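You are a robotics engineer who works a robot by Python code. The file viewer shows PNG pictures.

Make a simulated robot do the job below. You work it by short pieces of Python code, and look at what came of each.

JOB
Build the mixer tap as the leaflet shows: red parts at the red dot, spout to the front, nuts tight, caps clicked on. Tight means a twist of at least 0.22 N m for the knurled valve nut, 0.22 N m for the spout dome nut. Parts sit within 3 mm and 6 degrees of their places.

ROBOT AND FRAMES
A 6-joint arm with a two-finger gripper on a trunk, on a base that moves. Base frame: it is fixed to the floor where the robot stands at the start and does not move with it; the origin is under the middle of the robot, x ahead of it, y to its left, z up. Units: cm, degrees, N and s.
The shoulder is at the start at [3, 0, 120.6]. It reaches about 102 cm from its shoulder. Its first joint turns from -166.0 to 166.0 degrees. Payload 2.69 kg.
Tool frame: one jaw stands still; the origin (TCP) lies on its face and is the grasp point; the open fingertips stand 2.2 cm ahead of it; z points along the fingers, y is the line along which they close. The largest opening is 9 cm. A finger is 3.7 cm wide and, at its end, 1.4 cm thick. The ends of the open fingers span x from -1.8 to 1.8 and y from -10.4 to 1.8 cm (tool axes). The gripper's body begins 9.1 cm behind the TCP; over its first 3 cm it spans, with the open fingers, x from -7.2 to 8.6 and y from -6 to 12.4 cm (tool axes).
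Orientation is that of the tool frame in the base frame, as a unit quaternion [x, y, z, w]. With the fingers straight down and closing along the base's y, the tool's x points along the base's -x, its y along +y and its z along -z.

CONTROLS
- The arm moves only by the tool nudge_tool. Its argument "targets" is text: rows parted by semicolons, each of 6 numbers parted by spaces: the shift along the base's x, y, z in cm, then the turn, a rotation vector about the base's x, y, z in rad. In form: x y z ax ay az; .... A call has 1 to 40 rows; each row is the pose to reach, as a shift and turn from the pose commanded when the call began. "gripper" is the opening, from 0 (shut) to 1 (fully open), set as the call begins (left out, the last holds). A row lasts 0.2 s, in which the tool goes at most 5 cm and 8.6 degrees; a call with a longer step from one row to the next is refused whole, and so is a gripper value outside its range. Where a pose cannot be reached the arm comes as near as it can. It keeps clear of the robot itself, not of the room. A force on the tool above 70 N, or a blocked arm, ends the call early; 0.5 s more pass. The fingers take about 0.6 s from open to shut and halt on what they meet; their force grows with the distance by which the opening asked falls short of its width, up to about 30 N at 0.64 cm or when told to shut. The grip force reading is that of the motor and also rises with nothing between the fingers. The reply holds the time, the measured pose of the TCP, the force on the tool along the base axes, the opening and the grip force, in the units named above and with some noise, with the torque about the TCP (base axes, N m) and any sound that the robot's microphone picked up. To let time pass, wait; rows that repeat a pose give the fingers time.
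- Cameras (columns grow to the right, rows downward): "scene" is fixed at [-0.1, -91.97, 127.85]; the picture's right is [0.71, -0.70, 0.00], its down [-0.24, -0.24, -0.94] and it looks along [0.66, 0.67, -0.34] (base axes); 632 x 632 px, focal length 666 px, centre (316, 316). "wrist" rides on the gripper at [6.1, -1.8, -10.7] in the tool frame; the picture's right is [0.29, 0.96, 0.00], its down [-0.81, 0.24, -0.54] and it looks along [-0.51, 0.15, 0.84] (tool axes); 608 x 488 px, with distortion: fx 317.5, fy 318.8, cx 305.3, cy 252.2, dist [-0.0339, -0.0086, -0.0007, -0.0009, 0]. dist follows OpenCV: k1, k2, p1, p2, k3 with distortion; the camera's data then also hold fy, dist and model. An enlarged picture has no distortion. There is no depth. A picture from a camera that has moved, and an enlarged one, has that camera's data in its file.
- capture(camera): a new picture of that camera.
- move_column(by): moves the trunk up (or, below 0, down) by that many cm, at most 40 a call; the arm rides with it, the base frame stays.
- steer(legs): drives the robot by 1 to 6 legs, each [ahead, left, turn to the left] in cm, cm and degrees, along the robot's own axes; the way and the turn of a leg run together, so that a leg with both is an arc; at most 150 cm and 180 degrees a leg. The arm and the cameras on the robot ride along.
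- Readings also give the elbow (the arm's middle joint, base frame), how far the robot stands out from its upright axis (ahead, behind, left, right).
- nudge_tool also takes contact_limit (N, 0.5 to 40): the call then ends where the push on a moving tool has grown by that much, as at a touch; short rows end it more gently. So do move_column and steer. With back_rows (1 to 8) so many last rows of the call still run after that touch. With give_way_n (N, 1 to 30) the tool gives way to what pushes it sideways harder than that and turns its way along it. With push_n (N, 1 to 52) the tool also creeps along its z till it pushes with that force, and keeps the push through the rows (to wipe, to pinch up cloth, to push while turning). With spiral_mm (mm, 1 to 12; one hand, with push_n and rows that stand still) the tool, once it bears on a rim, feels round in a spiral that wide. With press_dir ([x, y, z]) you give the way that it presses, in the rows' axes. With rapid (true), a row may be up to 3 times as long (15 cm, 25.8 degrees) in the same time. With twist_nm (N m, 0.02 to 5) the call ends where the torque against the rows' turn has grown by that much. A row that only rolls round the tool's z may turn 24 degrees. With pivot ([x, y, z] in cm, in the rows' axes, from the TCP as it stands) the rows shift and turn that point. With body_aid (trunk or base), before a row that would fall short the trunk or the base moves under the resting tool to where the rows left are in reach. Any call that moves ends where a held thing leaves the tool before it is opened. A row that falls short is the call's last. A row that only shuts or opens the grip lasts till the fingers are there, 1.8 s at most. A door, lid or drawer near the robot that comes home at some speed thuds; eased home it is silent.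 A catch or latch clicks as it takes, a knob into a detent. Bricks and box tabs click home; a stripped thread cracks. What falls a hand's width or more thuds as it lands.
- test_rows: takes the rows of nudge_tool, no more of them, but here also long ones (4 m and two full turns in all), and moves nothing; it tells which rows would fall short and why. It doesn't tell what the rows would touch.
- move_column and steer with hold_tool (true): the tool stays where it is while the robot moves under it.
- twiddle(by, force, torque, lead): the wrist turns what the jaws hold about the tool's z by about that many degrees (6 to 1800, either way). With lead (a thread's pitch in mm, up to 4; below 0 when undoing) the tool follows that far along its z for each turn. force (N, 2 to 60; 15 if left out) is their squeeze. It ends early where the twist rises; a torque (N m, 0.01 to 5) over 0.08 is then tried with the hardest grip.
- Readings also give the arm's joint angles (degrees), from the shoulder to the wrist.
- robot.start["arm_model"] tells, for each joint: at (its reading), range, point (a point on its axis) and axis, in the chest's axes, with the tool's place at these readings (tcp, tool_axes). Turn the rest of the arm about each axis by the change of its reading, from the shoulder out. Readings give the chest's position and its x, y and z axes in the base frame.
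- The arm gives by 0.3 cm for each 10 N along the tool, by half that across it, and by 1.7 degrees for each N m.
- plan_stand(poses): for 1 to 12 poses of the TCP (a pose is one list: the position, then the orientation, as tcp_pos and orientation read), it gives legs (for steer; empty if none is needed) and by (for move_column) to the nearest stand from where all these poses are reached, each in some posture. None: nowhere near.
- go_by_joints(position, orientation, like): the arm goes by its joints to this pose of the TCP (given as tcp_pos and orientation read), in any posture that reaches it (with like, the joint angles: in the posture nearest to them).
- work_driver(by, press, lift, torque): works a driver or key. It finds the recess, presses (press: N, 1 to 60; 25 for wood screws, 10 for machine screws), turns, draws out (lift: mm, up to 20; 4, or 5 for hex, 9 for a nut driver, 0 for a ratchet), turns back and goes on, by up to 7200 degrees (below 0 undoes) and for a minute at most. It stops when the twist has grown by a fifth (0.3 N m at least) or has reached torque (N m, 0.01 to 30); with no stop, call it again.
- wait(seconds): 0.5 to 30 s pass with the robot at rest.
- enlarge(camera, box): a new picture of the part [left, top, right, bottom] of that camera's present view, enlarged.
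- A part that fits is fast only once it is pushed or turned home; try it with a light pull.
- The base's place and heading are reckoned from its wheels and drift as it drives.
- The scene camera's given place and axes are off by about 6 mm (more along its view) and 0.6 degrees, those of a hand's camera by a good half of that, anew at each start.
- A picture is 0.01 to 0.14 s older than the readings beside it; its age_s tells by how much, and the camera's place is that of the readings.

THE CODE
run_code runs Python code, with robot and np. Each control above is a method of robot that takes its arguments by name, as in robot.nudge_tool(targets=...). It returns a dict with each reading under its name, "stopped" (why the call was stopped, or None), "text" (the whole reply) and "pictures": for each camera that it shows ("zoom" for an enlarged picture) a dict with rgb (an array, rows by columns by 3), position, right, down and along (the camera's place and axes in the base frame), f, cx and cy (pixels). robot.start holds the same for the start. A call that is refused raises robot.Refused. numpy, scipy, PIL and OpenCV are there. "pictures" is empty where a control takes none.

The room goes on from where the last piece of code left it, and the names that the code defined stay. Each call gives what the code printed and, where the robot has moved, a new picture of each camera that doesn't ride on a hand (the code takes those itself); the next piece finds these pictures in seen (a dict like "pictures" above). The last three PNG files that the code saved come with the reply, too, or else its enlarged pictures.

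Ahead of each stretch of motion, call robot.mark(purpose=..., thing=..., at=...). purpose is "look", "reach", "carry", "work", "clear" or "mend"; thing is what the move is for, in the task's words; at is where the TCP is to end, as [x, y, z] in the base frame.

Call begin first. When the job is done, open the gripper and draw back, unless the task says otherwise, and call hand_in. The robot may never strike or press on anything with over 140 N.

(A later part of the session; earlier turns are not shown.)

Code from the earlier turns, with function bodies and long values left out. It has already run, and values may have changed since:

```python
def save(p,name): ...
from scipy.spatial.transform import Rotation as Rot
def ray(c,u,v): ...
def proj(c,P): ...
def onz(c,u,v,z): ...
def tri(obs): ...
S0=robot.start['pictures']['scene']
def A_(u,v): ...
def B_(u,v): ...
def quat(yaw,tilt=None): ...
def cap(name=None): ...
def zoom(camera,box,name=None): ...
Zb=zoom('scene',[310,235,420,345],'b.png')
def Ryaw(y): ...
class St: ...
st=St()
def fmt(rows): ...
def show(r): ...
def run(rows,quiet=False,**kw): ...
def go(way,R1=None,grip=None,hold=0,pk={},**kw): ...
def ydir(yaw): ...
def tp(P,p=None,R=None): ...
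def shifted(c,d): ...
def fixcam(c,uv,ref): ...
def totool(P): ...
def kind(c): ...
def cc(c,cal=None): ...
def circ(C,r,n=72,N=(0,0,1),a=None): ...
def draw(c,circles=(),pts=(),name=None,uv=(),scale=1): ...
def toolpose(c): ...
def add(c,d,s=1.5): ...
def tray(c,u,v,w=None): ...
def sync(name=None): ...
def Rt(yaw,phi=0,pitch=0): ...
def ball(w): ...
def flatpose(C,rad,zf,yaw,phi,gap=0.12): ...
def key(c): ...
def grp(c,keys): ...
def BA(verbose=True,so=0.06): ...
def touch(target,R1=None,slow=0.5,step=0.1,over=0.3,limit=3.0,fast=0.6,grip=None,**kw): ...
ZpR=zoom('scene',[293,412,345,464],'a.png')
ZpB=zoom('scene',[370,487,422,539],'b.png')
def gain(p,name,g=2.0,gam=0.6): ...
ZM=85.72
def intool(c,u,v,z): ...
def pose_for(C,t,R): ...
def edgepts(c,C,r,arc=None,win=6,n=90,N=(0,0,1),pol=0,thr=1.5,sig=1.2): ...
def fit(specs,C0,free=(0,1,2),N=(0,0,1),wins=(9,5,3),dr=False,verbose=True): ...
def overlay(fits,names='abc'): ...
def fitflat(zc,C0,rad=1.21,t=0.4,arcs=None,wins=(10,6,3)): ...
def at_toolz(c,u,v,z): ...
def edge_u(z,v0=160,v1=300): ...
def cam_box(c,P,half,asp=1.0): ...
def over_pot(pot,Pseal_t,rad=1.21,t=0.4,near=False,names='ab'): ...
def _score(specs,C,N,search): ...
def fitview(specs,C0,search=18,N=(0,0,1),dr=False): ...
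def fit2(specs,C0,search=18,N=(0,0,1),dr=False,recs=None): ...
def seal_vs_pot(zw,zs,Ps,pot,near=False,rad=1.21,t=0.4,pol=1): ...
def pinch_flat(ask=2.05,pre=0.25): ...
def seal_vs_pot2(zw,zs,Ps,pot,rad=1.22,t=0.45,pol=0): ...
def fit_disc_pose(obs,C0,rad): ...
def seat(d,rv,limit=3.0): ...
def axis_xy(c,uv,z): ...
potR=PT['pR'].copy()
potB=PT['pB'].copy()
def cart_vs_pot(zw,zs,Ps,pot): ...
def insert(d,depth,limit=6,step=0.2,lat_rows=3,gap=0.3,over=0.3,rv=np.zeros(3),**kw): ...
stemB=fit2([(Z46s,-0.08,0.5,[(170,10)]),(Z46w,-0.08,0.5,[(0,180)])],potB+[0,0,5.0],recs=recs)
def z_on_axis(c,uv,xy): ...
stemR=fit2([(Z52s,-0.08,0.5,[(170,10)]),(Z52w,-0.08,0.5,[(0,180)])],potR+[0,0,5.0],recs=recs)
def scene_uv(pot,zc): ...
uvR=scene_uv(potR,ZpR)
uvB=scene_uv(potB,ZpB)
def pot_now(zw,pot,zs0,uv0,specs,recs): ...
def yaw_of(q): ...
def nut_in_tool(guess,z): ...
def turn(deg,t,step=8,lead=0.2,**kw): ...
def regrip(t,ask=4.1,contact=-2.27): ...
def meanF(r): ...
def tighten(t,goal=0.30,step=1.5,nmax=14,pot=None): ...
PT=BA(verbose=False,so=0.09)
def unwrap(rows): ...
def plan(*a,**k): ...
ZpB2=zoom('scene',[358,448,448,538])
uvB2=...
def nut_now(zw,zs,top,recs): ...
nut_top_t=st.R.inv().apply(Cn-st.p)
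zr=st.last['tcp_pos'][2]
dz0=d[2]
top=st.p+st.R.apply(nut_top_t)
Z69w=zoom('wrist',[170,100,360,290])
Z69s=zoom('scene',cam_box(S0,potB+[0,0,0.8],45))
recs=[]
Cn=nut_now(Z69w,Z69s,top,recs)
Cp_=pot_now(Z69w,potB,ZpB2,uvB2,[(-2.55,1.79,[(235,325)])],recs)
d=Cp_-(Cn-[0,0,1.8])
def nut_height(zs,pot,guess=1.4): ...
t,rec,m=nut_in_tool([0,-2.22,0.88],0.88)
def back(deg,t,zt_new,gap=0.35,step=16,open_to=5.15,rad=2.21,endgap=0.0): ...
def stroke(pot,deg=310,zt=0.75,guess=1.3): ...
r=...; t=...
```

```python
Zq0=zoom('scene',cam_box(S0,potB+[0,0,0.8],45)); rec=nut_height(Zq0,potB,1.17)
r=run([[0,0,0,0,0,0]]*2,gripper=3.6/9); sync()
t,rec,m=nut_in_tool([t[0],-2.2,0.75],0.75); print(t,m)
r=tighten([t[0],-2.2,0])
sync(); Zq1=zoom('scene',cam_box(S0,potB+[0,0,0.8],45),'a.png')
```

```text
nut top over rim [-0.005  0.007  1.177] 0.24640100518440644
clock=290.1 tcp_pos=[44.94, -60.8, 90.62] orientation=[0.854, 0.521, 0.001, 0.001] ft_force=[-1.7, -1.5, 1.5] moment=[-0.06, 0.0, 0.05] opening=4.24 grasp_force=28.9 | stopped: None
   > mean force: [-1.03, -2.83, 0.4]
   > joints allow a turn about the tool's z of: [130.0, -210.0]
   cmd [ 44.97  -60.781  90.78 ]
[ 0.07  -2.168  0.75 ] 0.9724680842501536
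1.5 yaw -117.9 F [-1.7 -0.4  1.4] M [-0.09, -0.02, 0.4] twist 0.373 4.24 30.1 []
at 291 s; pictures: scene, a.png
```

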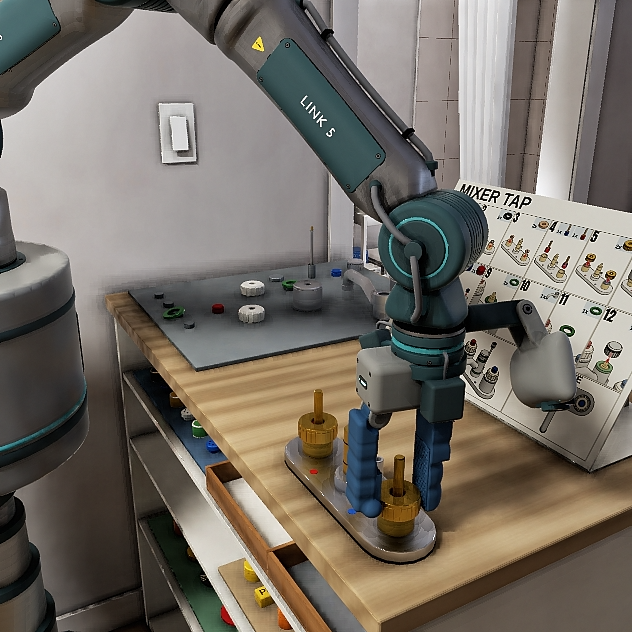

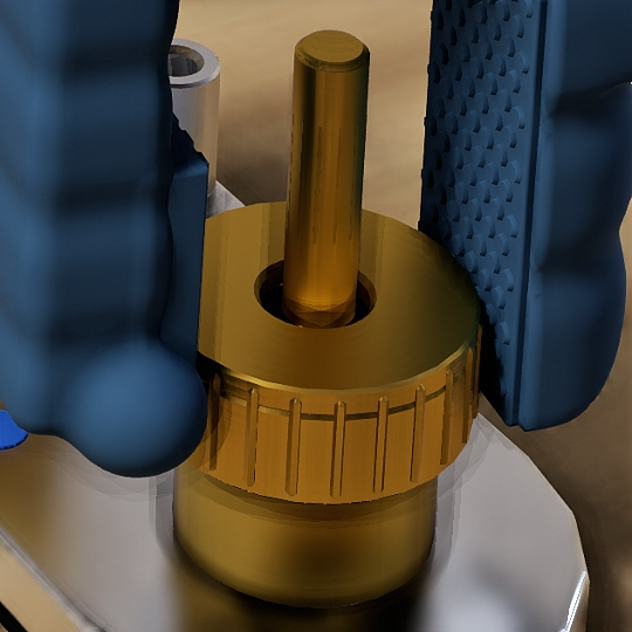

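```python
robot.mark(purpose='clear',thing='second knurled valve nut',at=[45.3,-61.0,97.0])
e=st.R.apply([0,1,0])
r=run([[0,0,0,0,0,0],np.r_[e*0.3+[0,0,0.3],0,0,0],np.r_[e*0.35+[0,0,2],0,0,0],np.r_[e*0.35+[0,0,4.5],0,0,0],np.r_[e*0.35+[0,0,6.5],0,0,0]],gripper=6.3/9)
sync()
SH1=np.r_[PT['sh1'][:2],ZM]; print(PT['sh1'])
R=Rt(-135); p=pose_for(SH1+[0,0,5.2],[0,-3.15,2.2],R)
robot.mark(purpose='reach',thing='first chrome shroud',at=[float(p[0]),float(p[1]),90.2])
rows=plan([[52,-54,100],[70,-20,99.5],p+[-0.5,-0.5,4],p],R,vmax=4.3,amax=1.0,blend=[5,10,3],rot_span=(0.05,0.7))
print(len(rows),robot.test_rows(targets=fmt(rows))['text'])
r=run(rows); print(r['joint angles'])
W70=sync('c.png'); Z70w=zoom('wrist',[140,115,340,275])
Cn,uv,rec1,med=fitview([(Z70w,0,2.62,[(330,210)])],np.r_[SH1[:2],ZM+4.55],search=30,dr=True); cn=onz(cc(Z70w),*uv,ZM+4.55); print(cn,rec1[4],med)
Ch,uv,rec2,med=fitview([(Z70w,0,0.6,[(180,360)])],cn-[0,0,0.15],dr=True,search=6); print(onz(cc(Z70w),*uv,ZM+4.4),rec2[4],med)
overlay([rec1,rec2])
```

```text
clock=292.3 tcp_pos=[45.1, -60.91, 97.29] orientation=[0.862, 0.507, 0.002, 0.0] ft_force=[-0.2, 0.5, 0.5] moment=[-0.02, 0.0, 0.02] opening=6.32 grasp_force=0.1 | stopped: None
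   > joints allow a turn about the tool's z of: [120.0, -210.0]
   cmd [ 45.282 -60.857  97.331]
[82.794 -6.657 90.183]
21 every row is in reach
clock=296.8 tcp_pos=[85.12, -8.61, 92.96] orientation=[0.924, 0.383, 0.002, -0.002] ft_force=[-0.6, 0.5, -0.3] moment=[0.01, 0.0, 0.02] opening=6.32 grasp_force=0.1 | stopped: None
   > joints allow a turn about the tool's z of: [50.0, -290.0]
   cmd [85.022 -8.884 93.12 ]
[11.3, 49.6, 0.0, 91.9, 0.6, 38.2, 123.3]
[82.745 -6.639 90.27 ] 0.014858022673374306 0.9674093123861174
[82.761 -6.691 90.12 ] -0.05452114128557133 0.2657357861939618
at 297 s; pictures: scene, c.png, a.png
```

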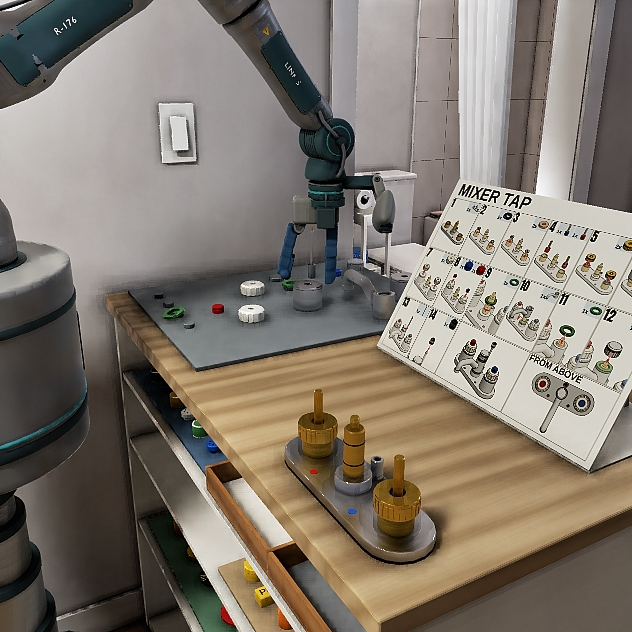

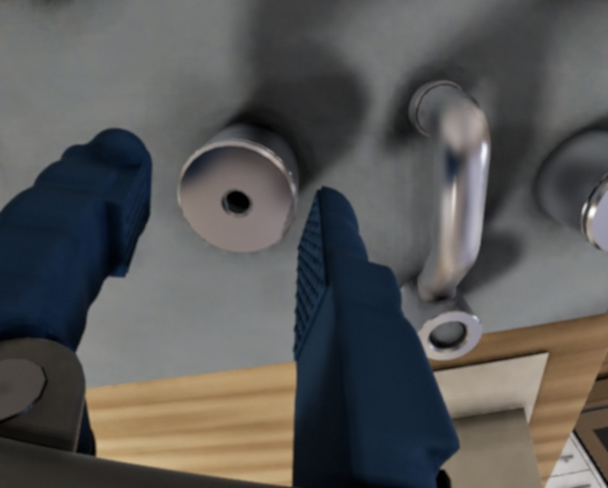

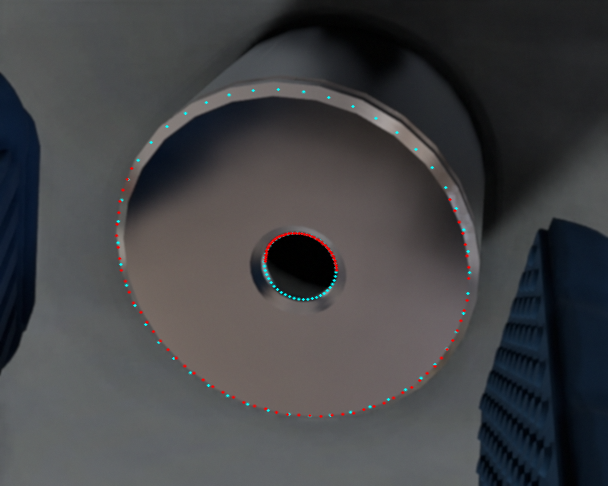

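```python
Z70p=zoom('wrist',[350,60,580,380],'c.png'); Z70h=zoom('wrist',[395,275,505,365])
_,uvh,rech,m=fitview([(Z70h,0,1.15,[(0,359)])],onz(cc(W70),449,335,ZM+4.5),dr=True); print('hub',uvh,rech[4],m,tri([(cc(Z70h),*uvh),(cc(Zb),427,334)]))
p=pose_for(np.r_[cn[:2],ZM+2.3],[0,-2.82,2.2],R); print(p-st.p)
r=go([p+[0,0,1.8],p],R,pk=dict(vmax=1.1,amax=0.5,blend=0.5),contact_limit=5)
sync()
if r['stopped'] is None:
    r=run([[0,0,0,0,0,0]]*3,gripper=4.85/9)
    W71=cap(); Z71w=zoom('wrist',[110,170,340,400])
    Cn,uv,rec1,med=fitview([(Z71w,0,2.63,[(30,150)]),(Z71w,-0.15,0.55,[(180,360)])],cn); sh_top=intool(Z71w,*uv,ZM+4.5); print(sh_top,med); overlay([rec1],'b')
    ZR3=zoom('scene',[278,380,358,460],'a.png')
```

```text
hub [288.535 322.627] 0.022962815474006568 1.0443756231501842 (array([ 89.035, -20.028,  90.136]), [0.04999396765785696, 0.04999396765789571])
[-0.534  0.06  -2.72 ]
clock=298.4 tcp_pos=[84.6, -8.46, 90.28] orientation=[0.923, 0.384, -0.001, 0.003] ft_force=[-0.9, 0.2, -0.1] moment=[-0.05, -0.01, 0.0] opening=6.32 grasp_force=0.1 | stopped: None
   > joints allow a turn about the tool's z of: [40.0, -290.0]
   cmd [84.739 -8.633 90.22 ]
clock=299.6 tcp_pos=[84.72, -8.41, 90.3] orientation=[0.923, 0.384, -0.001, 0.003] ft_force=[0.3, -0.8, 1.0] moment=[-0.08, -0.03, -0.01] opening=5.42 grasp_force=26.0 | stopped: None
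   > mean force: [-0.19, -0.4, 1.39]
   > joints allow a turn about the tool's z of: [40.0, -290.0]
   cmd [84.706 -8.54  90.355]
[-0.024 -2.752  0.044] 1.3974443745327543
at 300 s; pictures: scene, c.png, b.png, a.png
```

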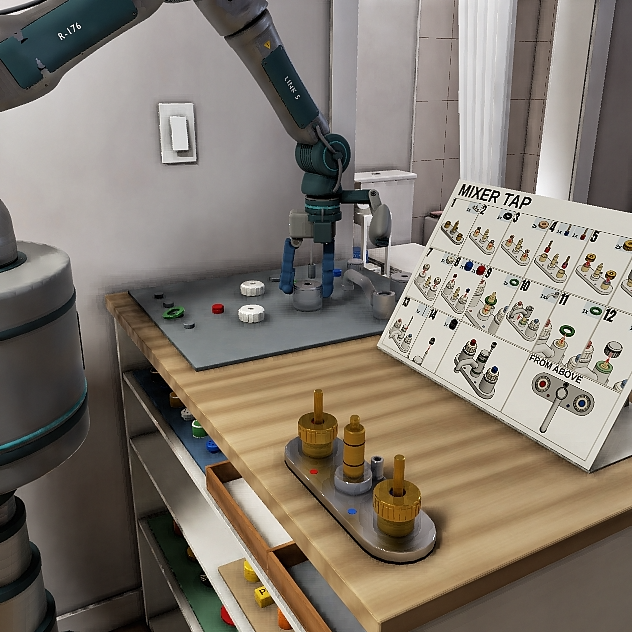

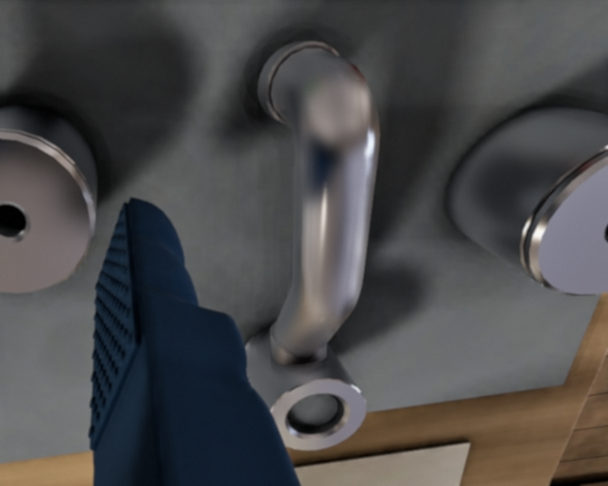

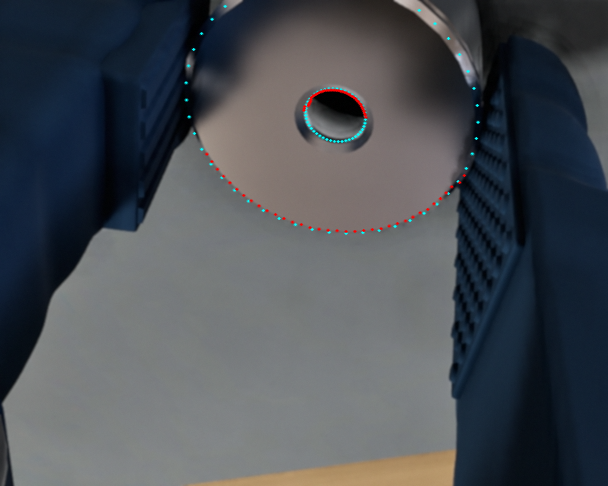

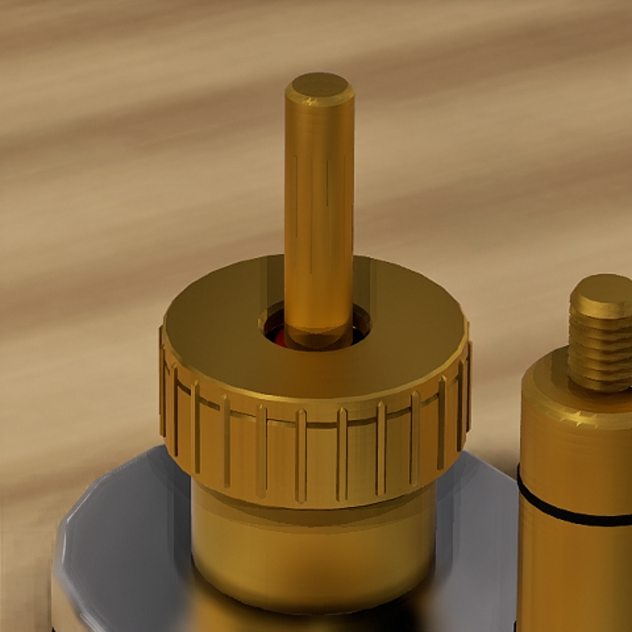

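```python
def stem_scene(zs,guess,z):
    _,uv,rec,m=fitview([(zs,-0.1,0.5,[(160,20)]),(zs,0,0.4,[(200,340)])],guess,search=25); return onz(cc(zs),*uv,z),uv,rec
def nut_scene(zs,guess,z):
    _,uv,rec,m=fitview([(zs,0,2.17,[(190,250),(290,350)]),(zs,0,0.82,[(20,160)]),(zs,-1.76,2.2,[(20,160)])],guess,search=25); return onz(cc(zs),*uv,z),uv,rec
ZS=93.83; ZN=90.0
sR,uvsR,r1=stem_scene(ZR3,stemR,ZS); nR,uvnR,r2=nut_scene(ZR3,potR+[0,0,1.17],ZN); print(sR,nR)
R=Rt(-135); p=pose_for(sR+[0,0,1.2],sh_top,R)
robot.mark(purpose='carry',thing='first chrome shroud',at=[float(p[0]),float(p[1]),90.9])
rows=plan([st.p+[-0.3,-0.3,6],p+[3,3,5.6],p+[0,0,5.3],p],R,vmax=4.0,amax=0.9,blend=[4,6,1.5])
r=run(rows)
W72=sync(); top=st.p+st.R.apply(sh_top)
Z72w=zoom('wrist',[120,100,360,310]); Z72s=zoom('scene',cam_box(S0,sR-[0,0,2.2],50))
Z72h=zoom('wrist',cam_box(W72,top,30,0.8),'c.png')
for z,n in ((Z72w,'a.png'),(Z72s,'b.png')): draw(z,[(top,2.63),(top-[0,0,4.5],2.7),(nR,2.2),(sR,0.5)],name=n)
```

```text
[ 47.52  -44.779  93.83 ] [ 47.465 -44.76   90.   ]
clock=304.0 tcp_pos=[49.31, -46.82, 95.17] orientation=[0.925, 0.379, 0.002, 0.001] ft_force=[0.2, -0.5, -0.9] moment=[-0.04, -0.02, 0.02] opening=5.42 grasp_force=26.2 | stopped: None
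   > joints allow a turn about the tool's z of: [100.0, -240.0]
   cmd [ 49.482 -46.708  95.074]
at 304 s; pictures: scene, c.png, a.png, b.png
```

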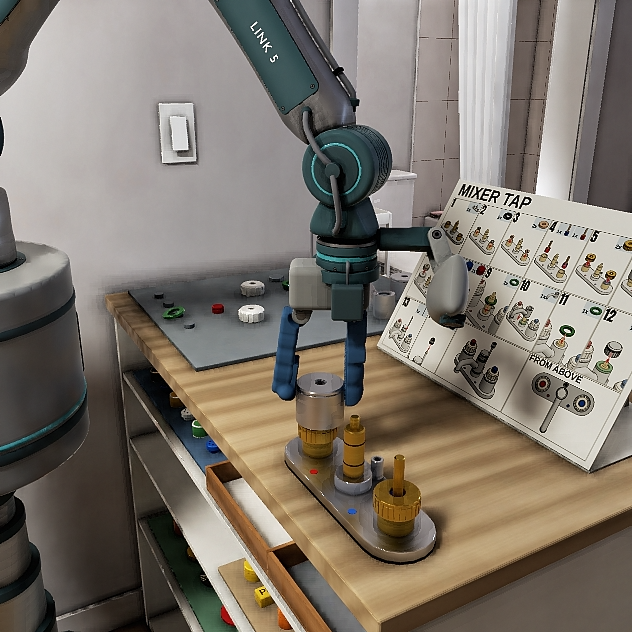

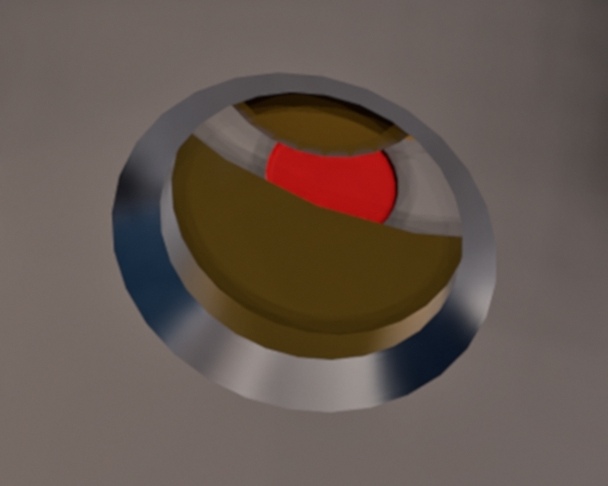

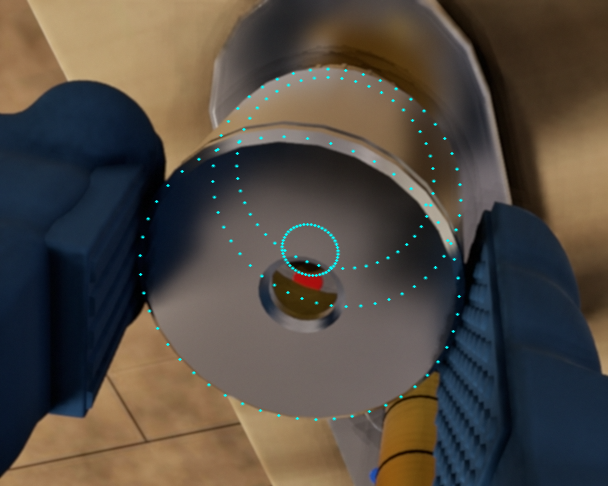

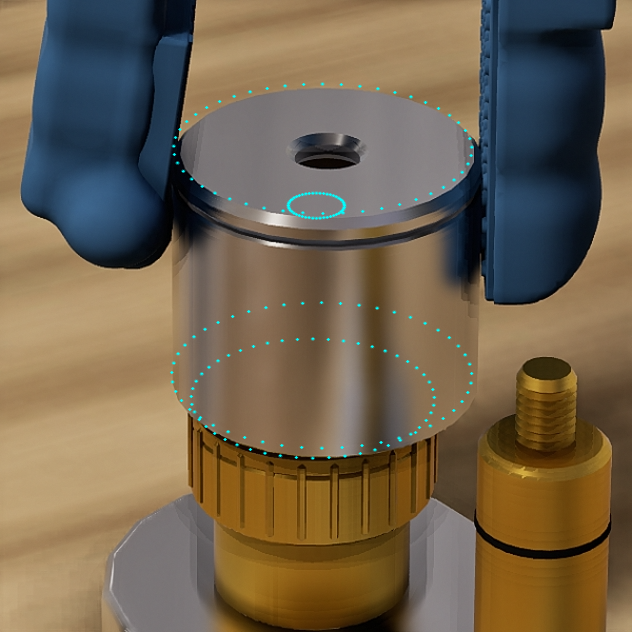

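```python
def hole_vs_stem(zh,zs,top,stem,zs0,uv0,rh=0.72,ri=0.55,dch=0.17,stem_uv=None,arc=(55,125)):
    recs=[]
    H=fit2([(zs,0,rh,None),(zh,0,rh,None)],top,recs=recs,search=30,dr=True)
    g=stem if stem_uv is None else stem_uv
    _,uv,rec,m=fitview([(zh,-0.1,0.5,[arc])],g,search=40); recs.append(rec)
    P,e=tri([(cc(zh),*uv),(cc(zs0),*uv0)]); print('stem',P,2*e[0],m); overlay(recs); d=P-H; print('stem-hole',d); return H,P,d
H,P_,d=hole_vs_stem(Z72h,Z72s,top,sR,ZR3,uvsR)
```

```text
fit2 [ 47.432 -45.062  95.035] miss 0.066 [([326.3, 150.8], 0.51, np.float64(-0.004)), ([305.1, 247.8], 0.27, np.float64(0.0))]
stem [ 47.461 -44.791  93.858] 0.06624796091250289 0.2555061146629377
stem-hole [ 0.029  0.271 -1.177]
at 304 s; pictures: a.png, b.png
```

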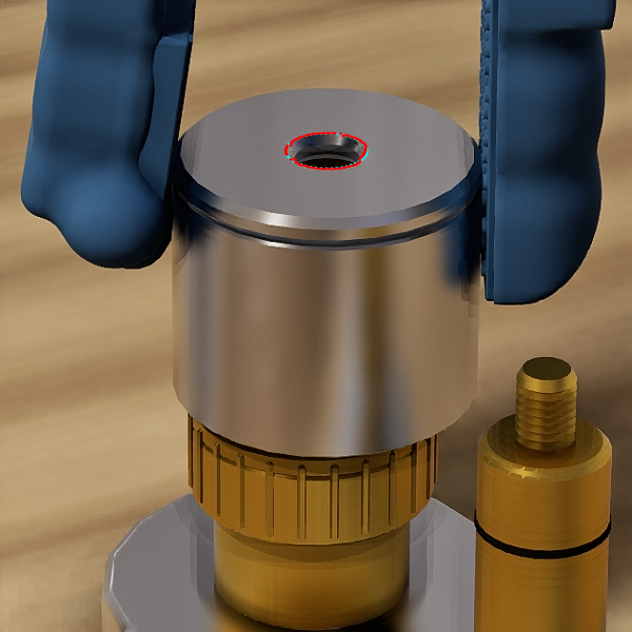

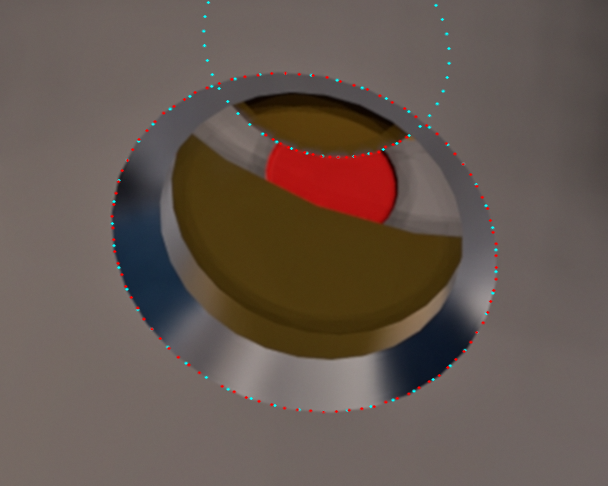

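```python
def slide(s,total,limit=5,slow_to=1.4,fine=0.15,coarse=0.4,end=0.5,over=0.4):
    zs=[];z=0
    while z<total+over and len(zs)<40:
        z+=fine if (z<slow_to or z>total-end) else min(coarse,max(fine,total-end-z)); zs.append(z)
    zr=st.last['tcp_pos'][2]
    r=run([np.r_[s[:2],-z,0,0,0] for z in zs],contact_limit=limit); print('   went down',round(zr-r['tcp_pos'][2],2),'of',round(total,2)); return r
r=slide([0.02,0.16],H[2]-90.75)
W73=sync(); top=st.p+st.R.apply(sh_top)
Z73s=zoom('scene',cam_box(S0,sR-[0,0,3.2],50),'a.png'); Z73h=zoom('wrist',cam_box(W73,top,30,0.8),'b.png')
```

```text
clock=308.6 tcp_pos=[49.49, -46.68, 91.02] orientation=[0.925, 0.379, 0.002, 0.0] ft_force=[0.8, -0.3, -1.0] moment=[-0.05, -0.03, 0.03] opening=5.42 grasp_force=26.0 | stopped: stopped in row 21: the force on the tool changed by as much as was asked; the commanded pose now lies on the row's line, as far along as the tool got
   > joints allow a turn about the tool's z of: [100.0, -240.0]
   > stopped in row 21: the force on the tool changed by as much as was asked; the commanded pose now lies on the row's line, as far along as the tool got
   cmd [ 49.49 -46.68  91.02]
   went down 4.15 of 4.29
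at 309 s; pictures: scene, a.png, b.png
```

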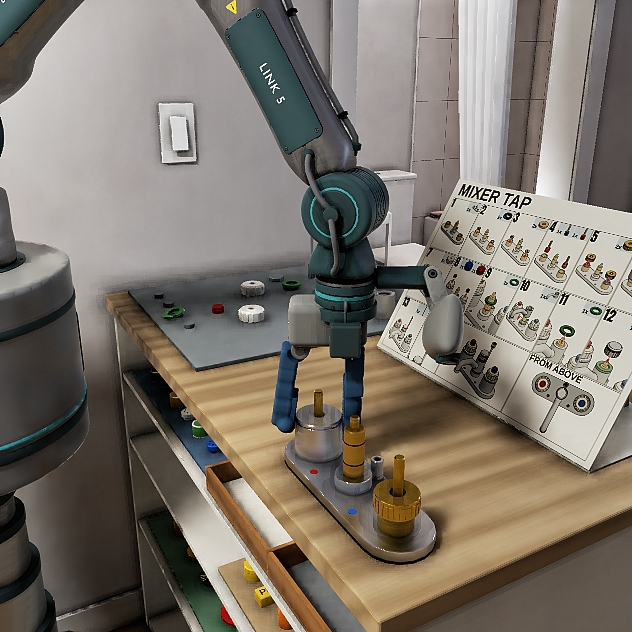

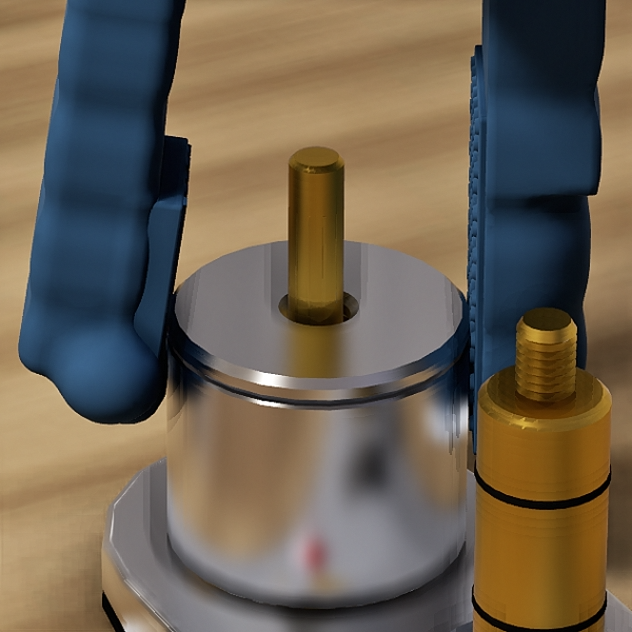

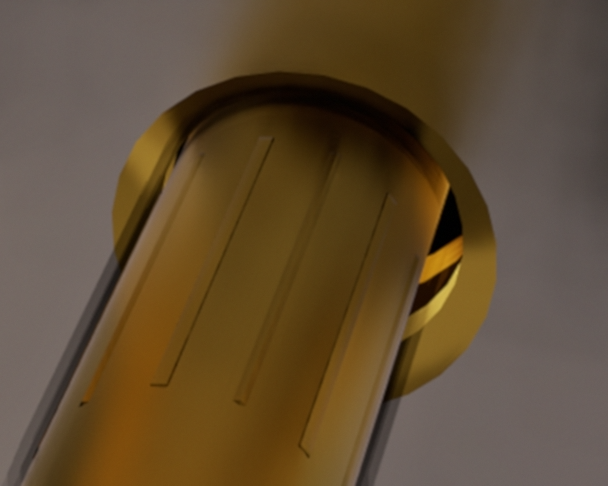

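```python
robot.mark(purpose='work',thing='first chrome shroud',at=[float(x) for x in st.p])
z0=st.last['tcp_pos'][2]
r=run([[0,0,-z,0,0,0] for z in (0.25,0.5,0.5)]); print('sank',z0-r['tcp_pos'][2])
Z74s=zoom('scene',cam_box(S0,sR-[0,0,3.2],50),'a.png')
def letgo(open_to,rise,unload=0.0,side=0.35,thing=''):
    if unload: run([[0,0,unload*0.6,0,0,0],[0,0,unload,0,0,0]],quiet=True)
    e=st.R.apply([0,1,0]); e[2]=0
    robot.mark(purpose='clear',thing=thing,at=[float(x) for x in st.p+e*side+[0,0,rise]])
    zs=[0.3]; 
    while zs[-1]<rise: zs.append(min(rise,zs[-1]+min(2.4,1.4+0.9*(len(zs)-1))))
    r=run([[0,0,0,0,0,0]]+[np.r_[e*side*(0.85 if i==0 else 1)+[0,0,z],0,0,0] for i,z in enumerate(zs)],gripper=open_to/9); sync(); return r
if z0-r['tcp_pos'][2]<0.15:
    r=letgo(6.3,6.0,unload=0.45,thing='first chrome shroud')
    Z75s=zoom('scene',cam_box(S0,sR-[0,0,3.2],50),'b.png')
    ZB3=zoom('scene',[350,443,446,539],'c.png')
```

```text
clock=309.2 tcp_pos=[49.49, -46.68, 91.0] orientation=[0.925, 0.379, 0.001, 0.002] ft_force=[0.5, 2.1, 10.7] moment=[-0.01, 0.03, -0.01] opening=5.42 grasp_force=26.7 | stopped: None
   > joints allow a turn about the tool's z of: [100.0, -240.0]
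   cmd [ 49.427 -46.699  90.428]
sank 0.01999999999999602
clock=311.8 tcp_pos=[49.65, -46.77, 96.86] orientation=[0.925, 0.379, 0.002, 0.0] ft_force=[-0.8, 0.5, -0.8] moment=[0.04, -0.01, -0.02] opening=6.23 grasp_force=0.0 | stopped: None
   > joints allow a turn about the tool's z of: [100.0, -240.0]
   cmd [ 49.672 -46.949  96.878]
at 312 s; pictures: scene, a.png, b.png, c.png
```

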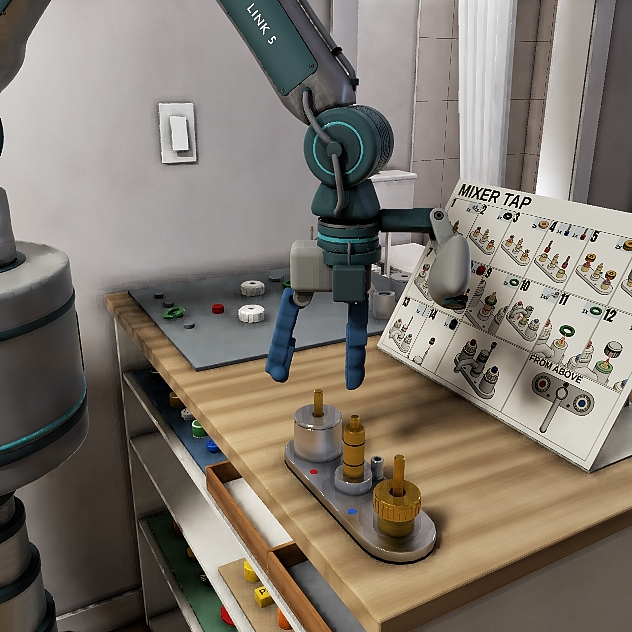

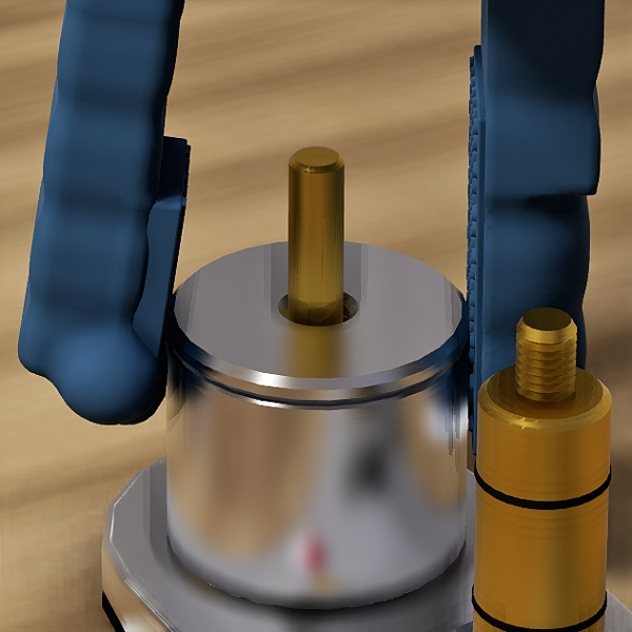

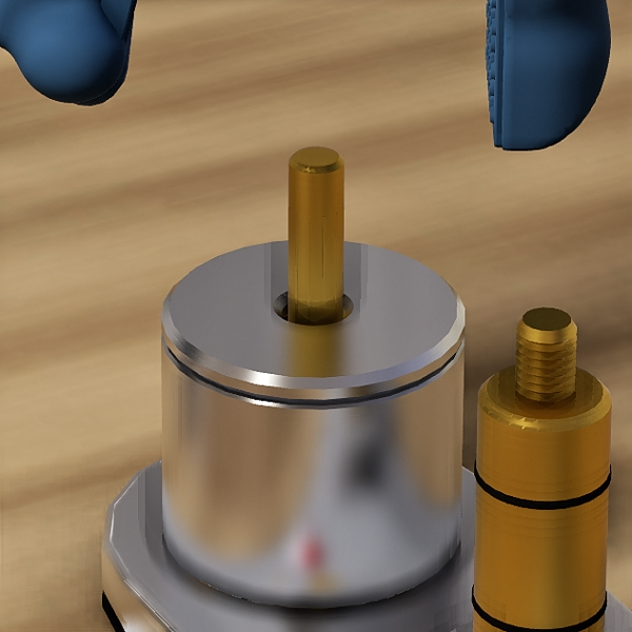

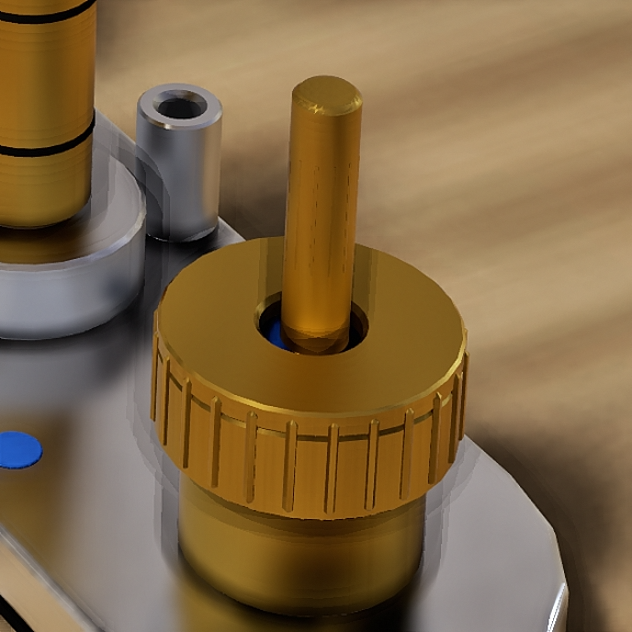

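```python
sB,uvsB,r1=stem_scene(ZB3,stemB,ZS); nB,uvnB,r2=nut_scene(ZB3,potB+[0,0,1.17],ZN); print(sB,nB)
SH2=np.r_[PT['sh2'][:2],ZM]
R=Rt(45); p=pose_for(SH2+[0,0,5.2],[0,-3.15,2.2],R)
robot.mark(purpose='reach',thing='second chrome shroud',at=[float(p[0]),float(p[1]),90.2])
rows=plan([[55,-40,100],[76,-20,99],p+[-1,0,4.5],p],R,vmax=4.0,amax=1.0,blend=[5,10,3],rot_span=(0.03,0.7),dyaw=180,rmax=16)
t_=robot.test_rows(targets=fmt(rows))['text']; print(len(rows),t_)
if 'every row' in t_:
    r=run(rows,rapid=True); print(r['joint angles'])
    W76=sync('c.png'); Z76w=zoom('wrist',[140,115,340,275])
    Cn,uv,rec1,med=fitview([(Z76w,0,2.62,[(330,210)]),(Z76w,0,0.72,None)],np.r_[SH2[:2],ZM+4.5],search=30); cn=onz(cc(Z76w),*uv,ZM+4.5); print(cn,med); overlay([rec1])
```

```text
[ 43.19  -59.815  93.83 ] [ 43.121 -59.795  90.   ]
21 every row is in reach
clock=316.4 tcp_pos=[97.54, -13.72, 93.08] orientation=[-0.384, 0.923, 0.001, 0.0] ft_force=[0.0, 0.1, 0.1] moment=[-0.03, -0.02, 0.02] opening=6.23 grasp_force=0.0 | stopped: None
   > joints allow a turn about the tool's z of: [230.0, -110.0]
   cmd [ 97.643 -13.924  93.12 ]
[13.2, 66.7, 0.0, 53.9, 0.2, 59.1, -58.4]
[ 99.924 -16.132  90.22 ] 0.9714567684760418
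at 316 s; pictures: scene, c.png, a.png
```

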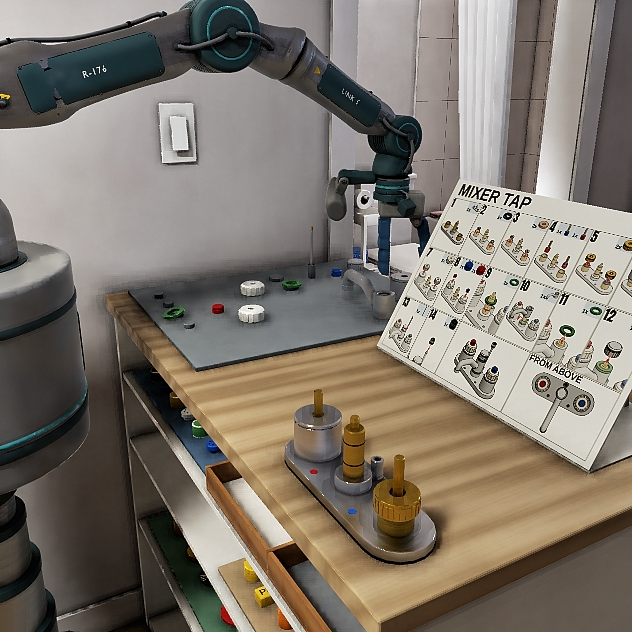

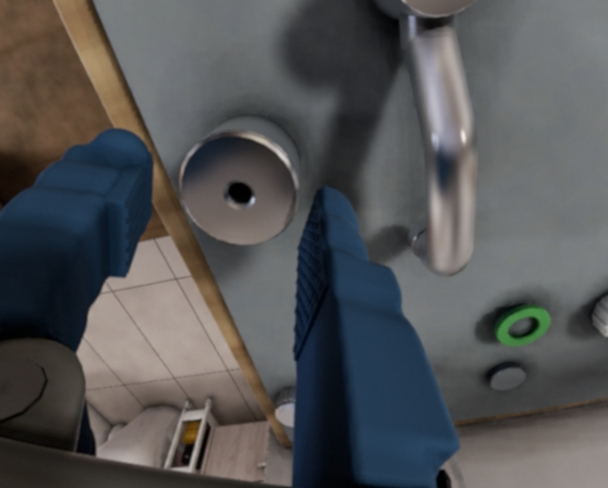

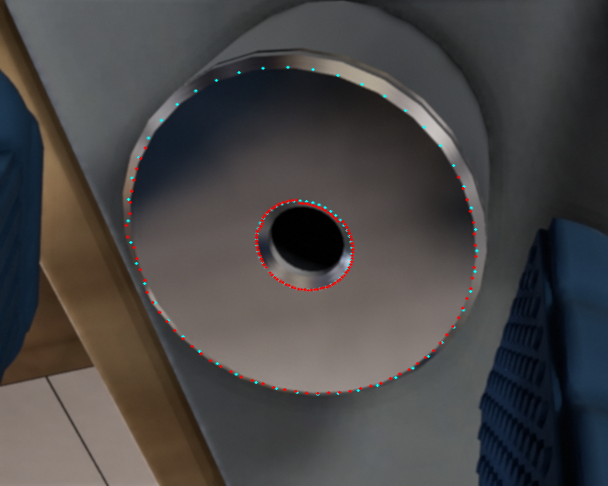

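```python
p=pose_for(np.r_[cn[:2],ZM+2.3],[0,-2.82,2.2],R); print(p-st.p)
r=go([p+[0,0,1.8],p],R,pk=dict(vmax=1.1,amax=0.5,blend=0.5),contact_limit=5)
sync()
if r['stopped'] is None:
    r=run([[0,0,0,0,0,0]]*3,gripper=4.85/9)
    W77=cap(); Z77w=zoom('wrist',[130,150,330,310])
    Cn,uv,rec1,med=fitview([(Z77w,0,0.72,None)],cn); sh_top=intool(Z77w,*uv,ZM+4.5); print(sh_top,med)
    if r['grasp_force']>15 and r['opening']>5.2:
        R=Rt(37); p=pose_for(sB+[0,0,1.15],sh_top,R)
        robot.mark(purpose='carry',thing='second chrome shroud',at=[float(p[0]),float(p[1]),90.9])
        rows=plan([st.p+[0,0,9],[72,-19,100.5],p+[5,2,5.5],p+[0,0,5.2],p],R,vmax=4.2,amax=0.9,blend=[2.5,12,8,1.5],rot_span=(0.3,0.8))
        r=run(rows)
        W78=sync(); top=st.p+st.R.apply(sh_top)
        Z78s=zoom('scene',cam_box(S0,sB-[0,0,2.0],58)); Z78h=zoom('wrist',cam_box(W78,top,30,0.8),'c.png')
        H,P_,d=hole_vs_stem(Z78h,Z78s,top,sB,ZB3,uvsB)
```

```text
[ 0.312 -0.209 -2.907]
clock=318.5 tcp_pos=[97.92, -13.9, 90.14] orientation=[-0.384, 0.923, 0.001, 0.0] ft_force=[-0.4, 0.8, -0.6] moment=[0.01, 0.03, 0.0] opening=6.23 grasp_force=0.0 | stopped: None
   > joints allow a turn about the tool's z of: [230.0, -110.0]
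   cmd [ 97.93  -14.138  90.22 ]
clock=319.5 tcp_pos=[97.83, -13.9, 90.14] orientation=[-0.38, 0.925, 0.003, -0.001] ft_force=[0.2, 0.7, -0.3] moment=[-0.01, 0.03, -0.03] opening=5.41 grasp_force=27.2 | stopped: None
   > mean force: [-0.35, 0.11, 0.37]
   > joints allow a turn about the tool's z of: [230.0, -110.0]
   cmd [ 97.866 -14.179  90.166]
[-0.009 -2.751 -0.246] 0.28519341510133545
clock=325.1 tcp_pos=[41.57, -57.43, 94.72] orientation=[-0.317, 0.949, 0.0, -0.003] ft_force=[-0.2, 0.4, -0.5] moment=[0.02, 0.02, -0.01] opening=5.41 grasp_force=26.1 | stopped: None
   > joints allow a turn about the tool's z of: [280.0, -60.0]
   cmd [ 41.527 -57.624  94.734]
fit2 [ 43.234 -59.708  94.905] miss 0.018 [([321.2, 157.2], 0.21, np.float64(-0.002)), ([305.3, 242.7], 0.29, np.float64(0.004))]
stem [ 43.268 -59.745  93.764] 0.019223165592128413 0.7011876501588854
stem-hole [ 0.034 -0.037 -1.141]
at 325 s; pictures: scene, c.png, a.png, b.png
```

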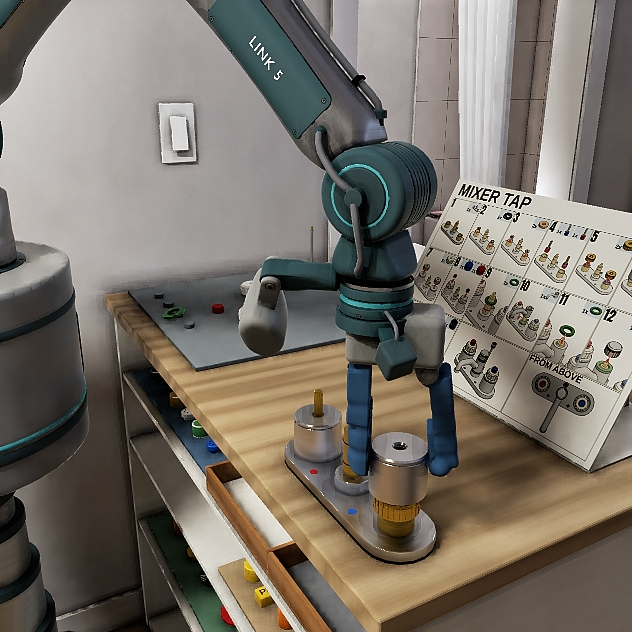

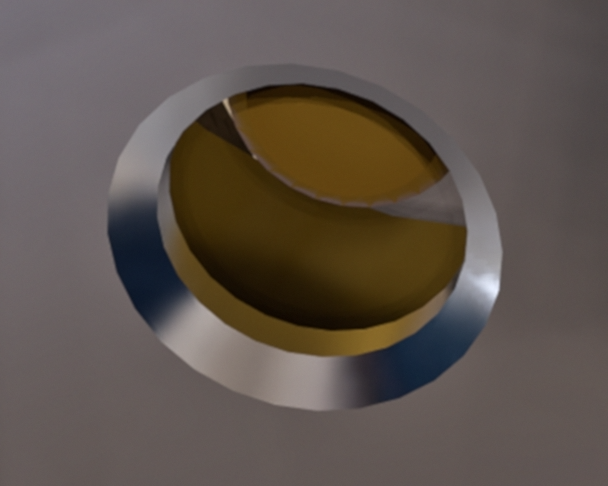

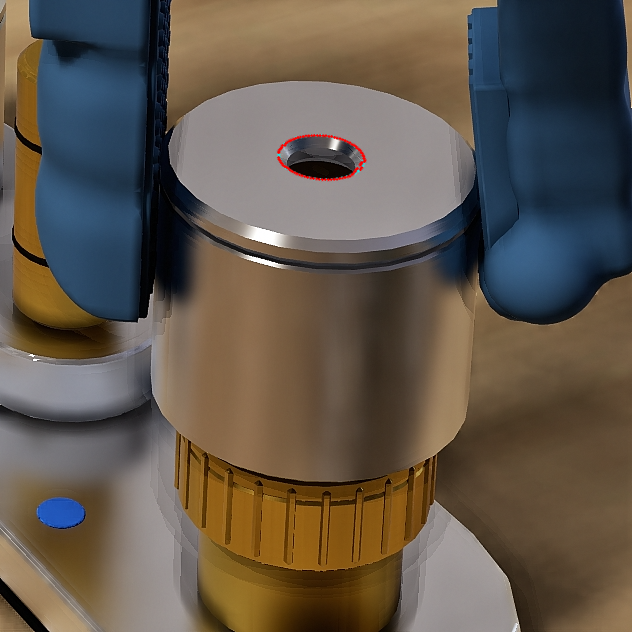

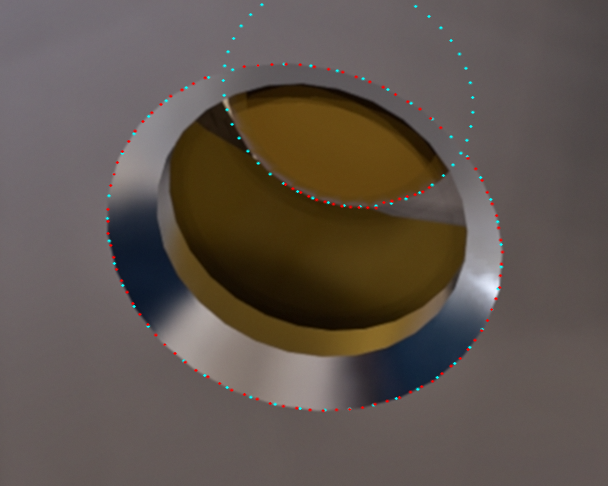

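```python
tot=-d[2]+3.0
r=slide([0.02,-0.02],tot,limit=6)
sync(); Z79s=zoom('scene',cam_box(S0,sB-[0,0,3.4],58),'a.png')
went=st.hist[-2][2]['tcp_pos'][2]-r['tcp_pos'][2]
if went>tot-0.2:
    r=letgo(5.9,6.2,thing='second chrome shroud')
    Z80s=zoom('scene',[275,380,445,550],'b.png')
    Z80h=zoom('scene',[225,265,285,325],'c.png')
```

```text
clock=330.1 tcp_pos=[41.57, -57.42, 90.53] orientation=[-0.317, 0.948, 0.0, -0.001] ft_force=[-0.1, 0.1, -1.6] moment=[0.01, 0.03, 0.0] opening=5.41 grasp_force=26.7 | stopped: stopped in row 22: the force on the tool changed by as much as was asked; the commanded pose now lies on the row's line, as far along as the tool got
   > joints allow a turn about the tool's z of: [280.0, -60.0]
   > stopped in row 22: the force on the tool changed by as much as was asked; the commanded pose now lies on the row's line, as far along as the tool got
   cmd [ 41.57 -57.42  90.53]
   went down 4.19 of 4.14
clock=331.6 tcp_pos=[41.33, -57.26, 96.83] orientation=[-0.312, 0.95, 0.001, -0.002] ft_force=[0.0, -0.1, 0.2] moment=[0.0, 0.01, 0.02] opening=5.93 grasp_force=0.0 | stopped: None
   > joints allow a turn about the tool's z of: [280.0, -60.0]
   cmd [ 41.319 -57.335  96.887]
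at 332 s; pictures: scene, a.png, b.png, c.png
```

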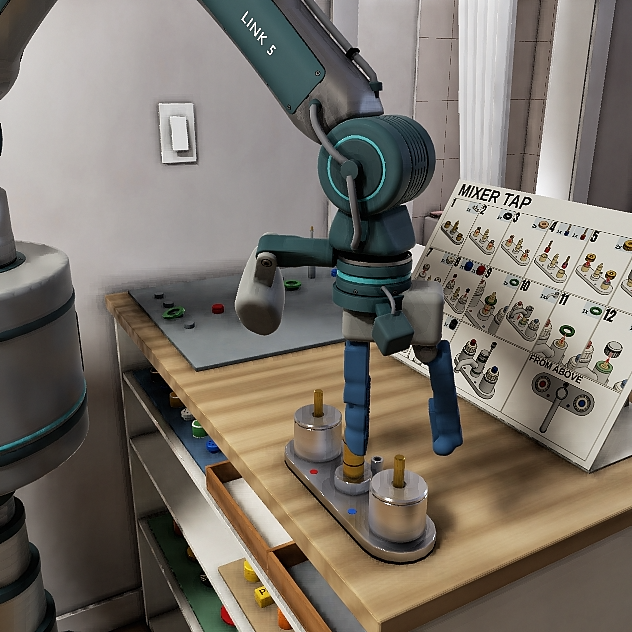

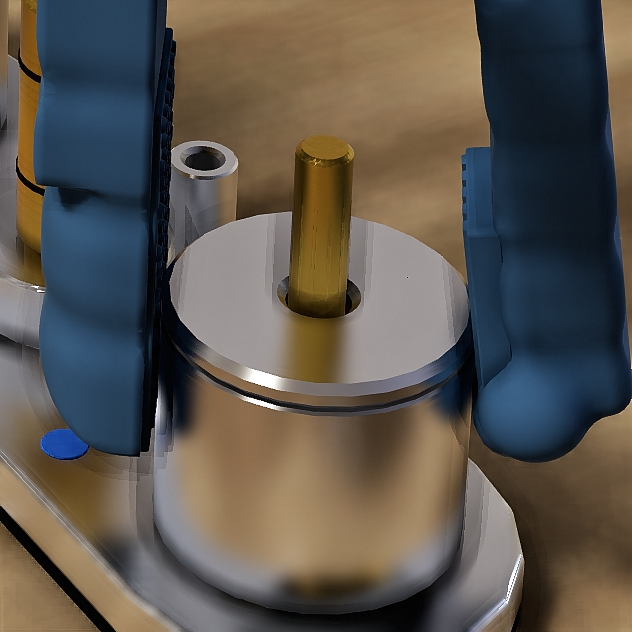

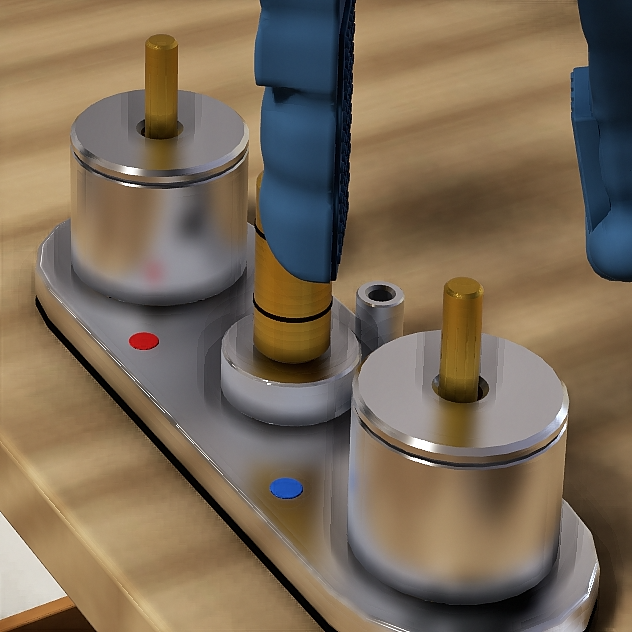

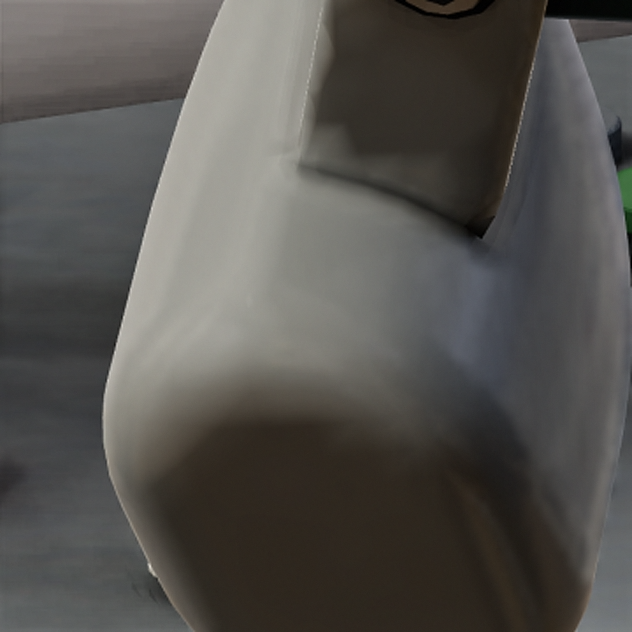

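```python
W80=sync(); Z80w=zoom('wrist',[140,90,360,290]); Z80b=zoom('scene',[350,443,446,539])
def shroud_stem(zw,zs,s0):
    recs=[]
    S_=fit2([(zs,-0.1,0.5,[(160,20)]),(zs,0,0.4,[(200,340)]),(zw,-0.1,0.5,[(0,180)]),(zw,0,0.4,[(180,360)])],s0,recs=recs)
    H_=fit2([(zs,0,2.57,[(20,160),(290,350)]),(zs,0,0.72,[(10,170)]),(zw,0,2.57,[(200,340)]),(zw,-0.17,2.72,[(130,230)]),(zw,0,0.72,[(200,340)])],s0-[0,0,3.0],recs=recs)
    overlay(recs); print('stem-shroud',S_-H_); return S_,H_
S_,H_=shroud_stem(Z80w,Z80b,sB); offB=S_-H_
H1=np.r_[PT['h1'][:2],ZM]; print(PT['h1'],PT['h2'])
R=Rt(45); p=pose_for(H1+[0,0,3.0],[0,-2.85,2.2],R)
robot.mark(purpose='reach',thing='first white handle',at=[float(p[0]),float(p[1]),88.3])
r=go([[47,-56,100],p+[-1,-2,6],p],R,grip=5.7,pk=dict(vmax=4.3,amax=1.0,blend=[6,5]))
W81=sync(); Z81w=zoom('wrist',[150,120,340,272])
Cn,uv,rec1,med=fitview([(Z81w,0,0.72,None)],np.r_[H1[:2],ZM+2.28],search=30,dr=True); cn=onz(cc(Z81w),*uv,ZM+2.28); print(cn,rec1[4],med); overlay([rec1],'c')
```

```text
fit2 [ 43.212 -59.794  93.808] miss 0.008 [([327.6, 90.7], 0.52, 0.0), ([288.7, 259.9], 0.61, 0.0)]
fit2 [ 43.28  -59.801  90.799] miss 0.023 [([322.0, 270.3], 0.47, 0.0), ([308.5, 209.9], 0.54, 0.0)]
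stem-shroud [-0.068  0.007  3.008]
[70.605 -4.78  87.999] [80.425  6.708 87.95 ]
clock=336.5 tcp_pos=[68.64, -2.6, 90.98] orientation=[-0.385, 0.923, 0.0, 0.002] ft_force=[-0.5, -0.3, 0.5] moment=[0.0, -0.02, 0.03] opening=5.68 grasp_force=0.0 | stopped: None
   > joints allow a turn about the tool's z of: [220.0, -120.0]
   cmd [68.59  -2.765 90.92 ]
[70.872 -4.799 88.   ] -0.018425587349791286 0.9620306926748169
at 337 s; pictures: scene, a.png, b.png, c.png
```

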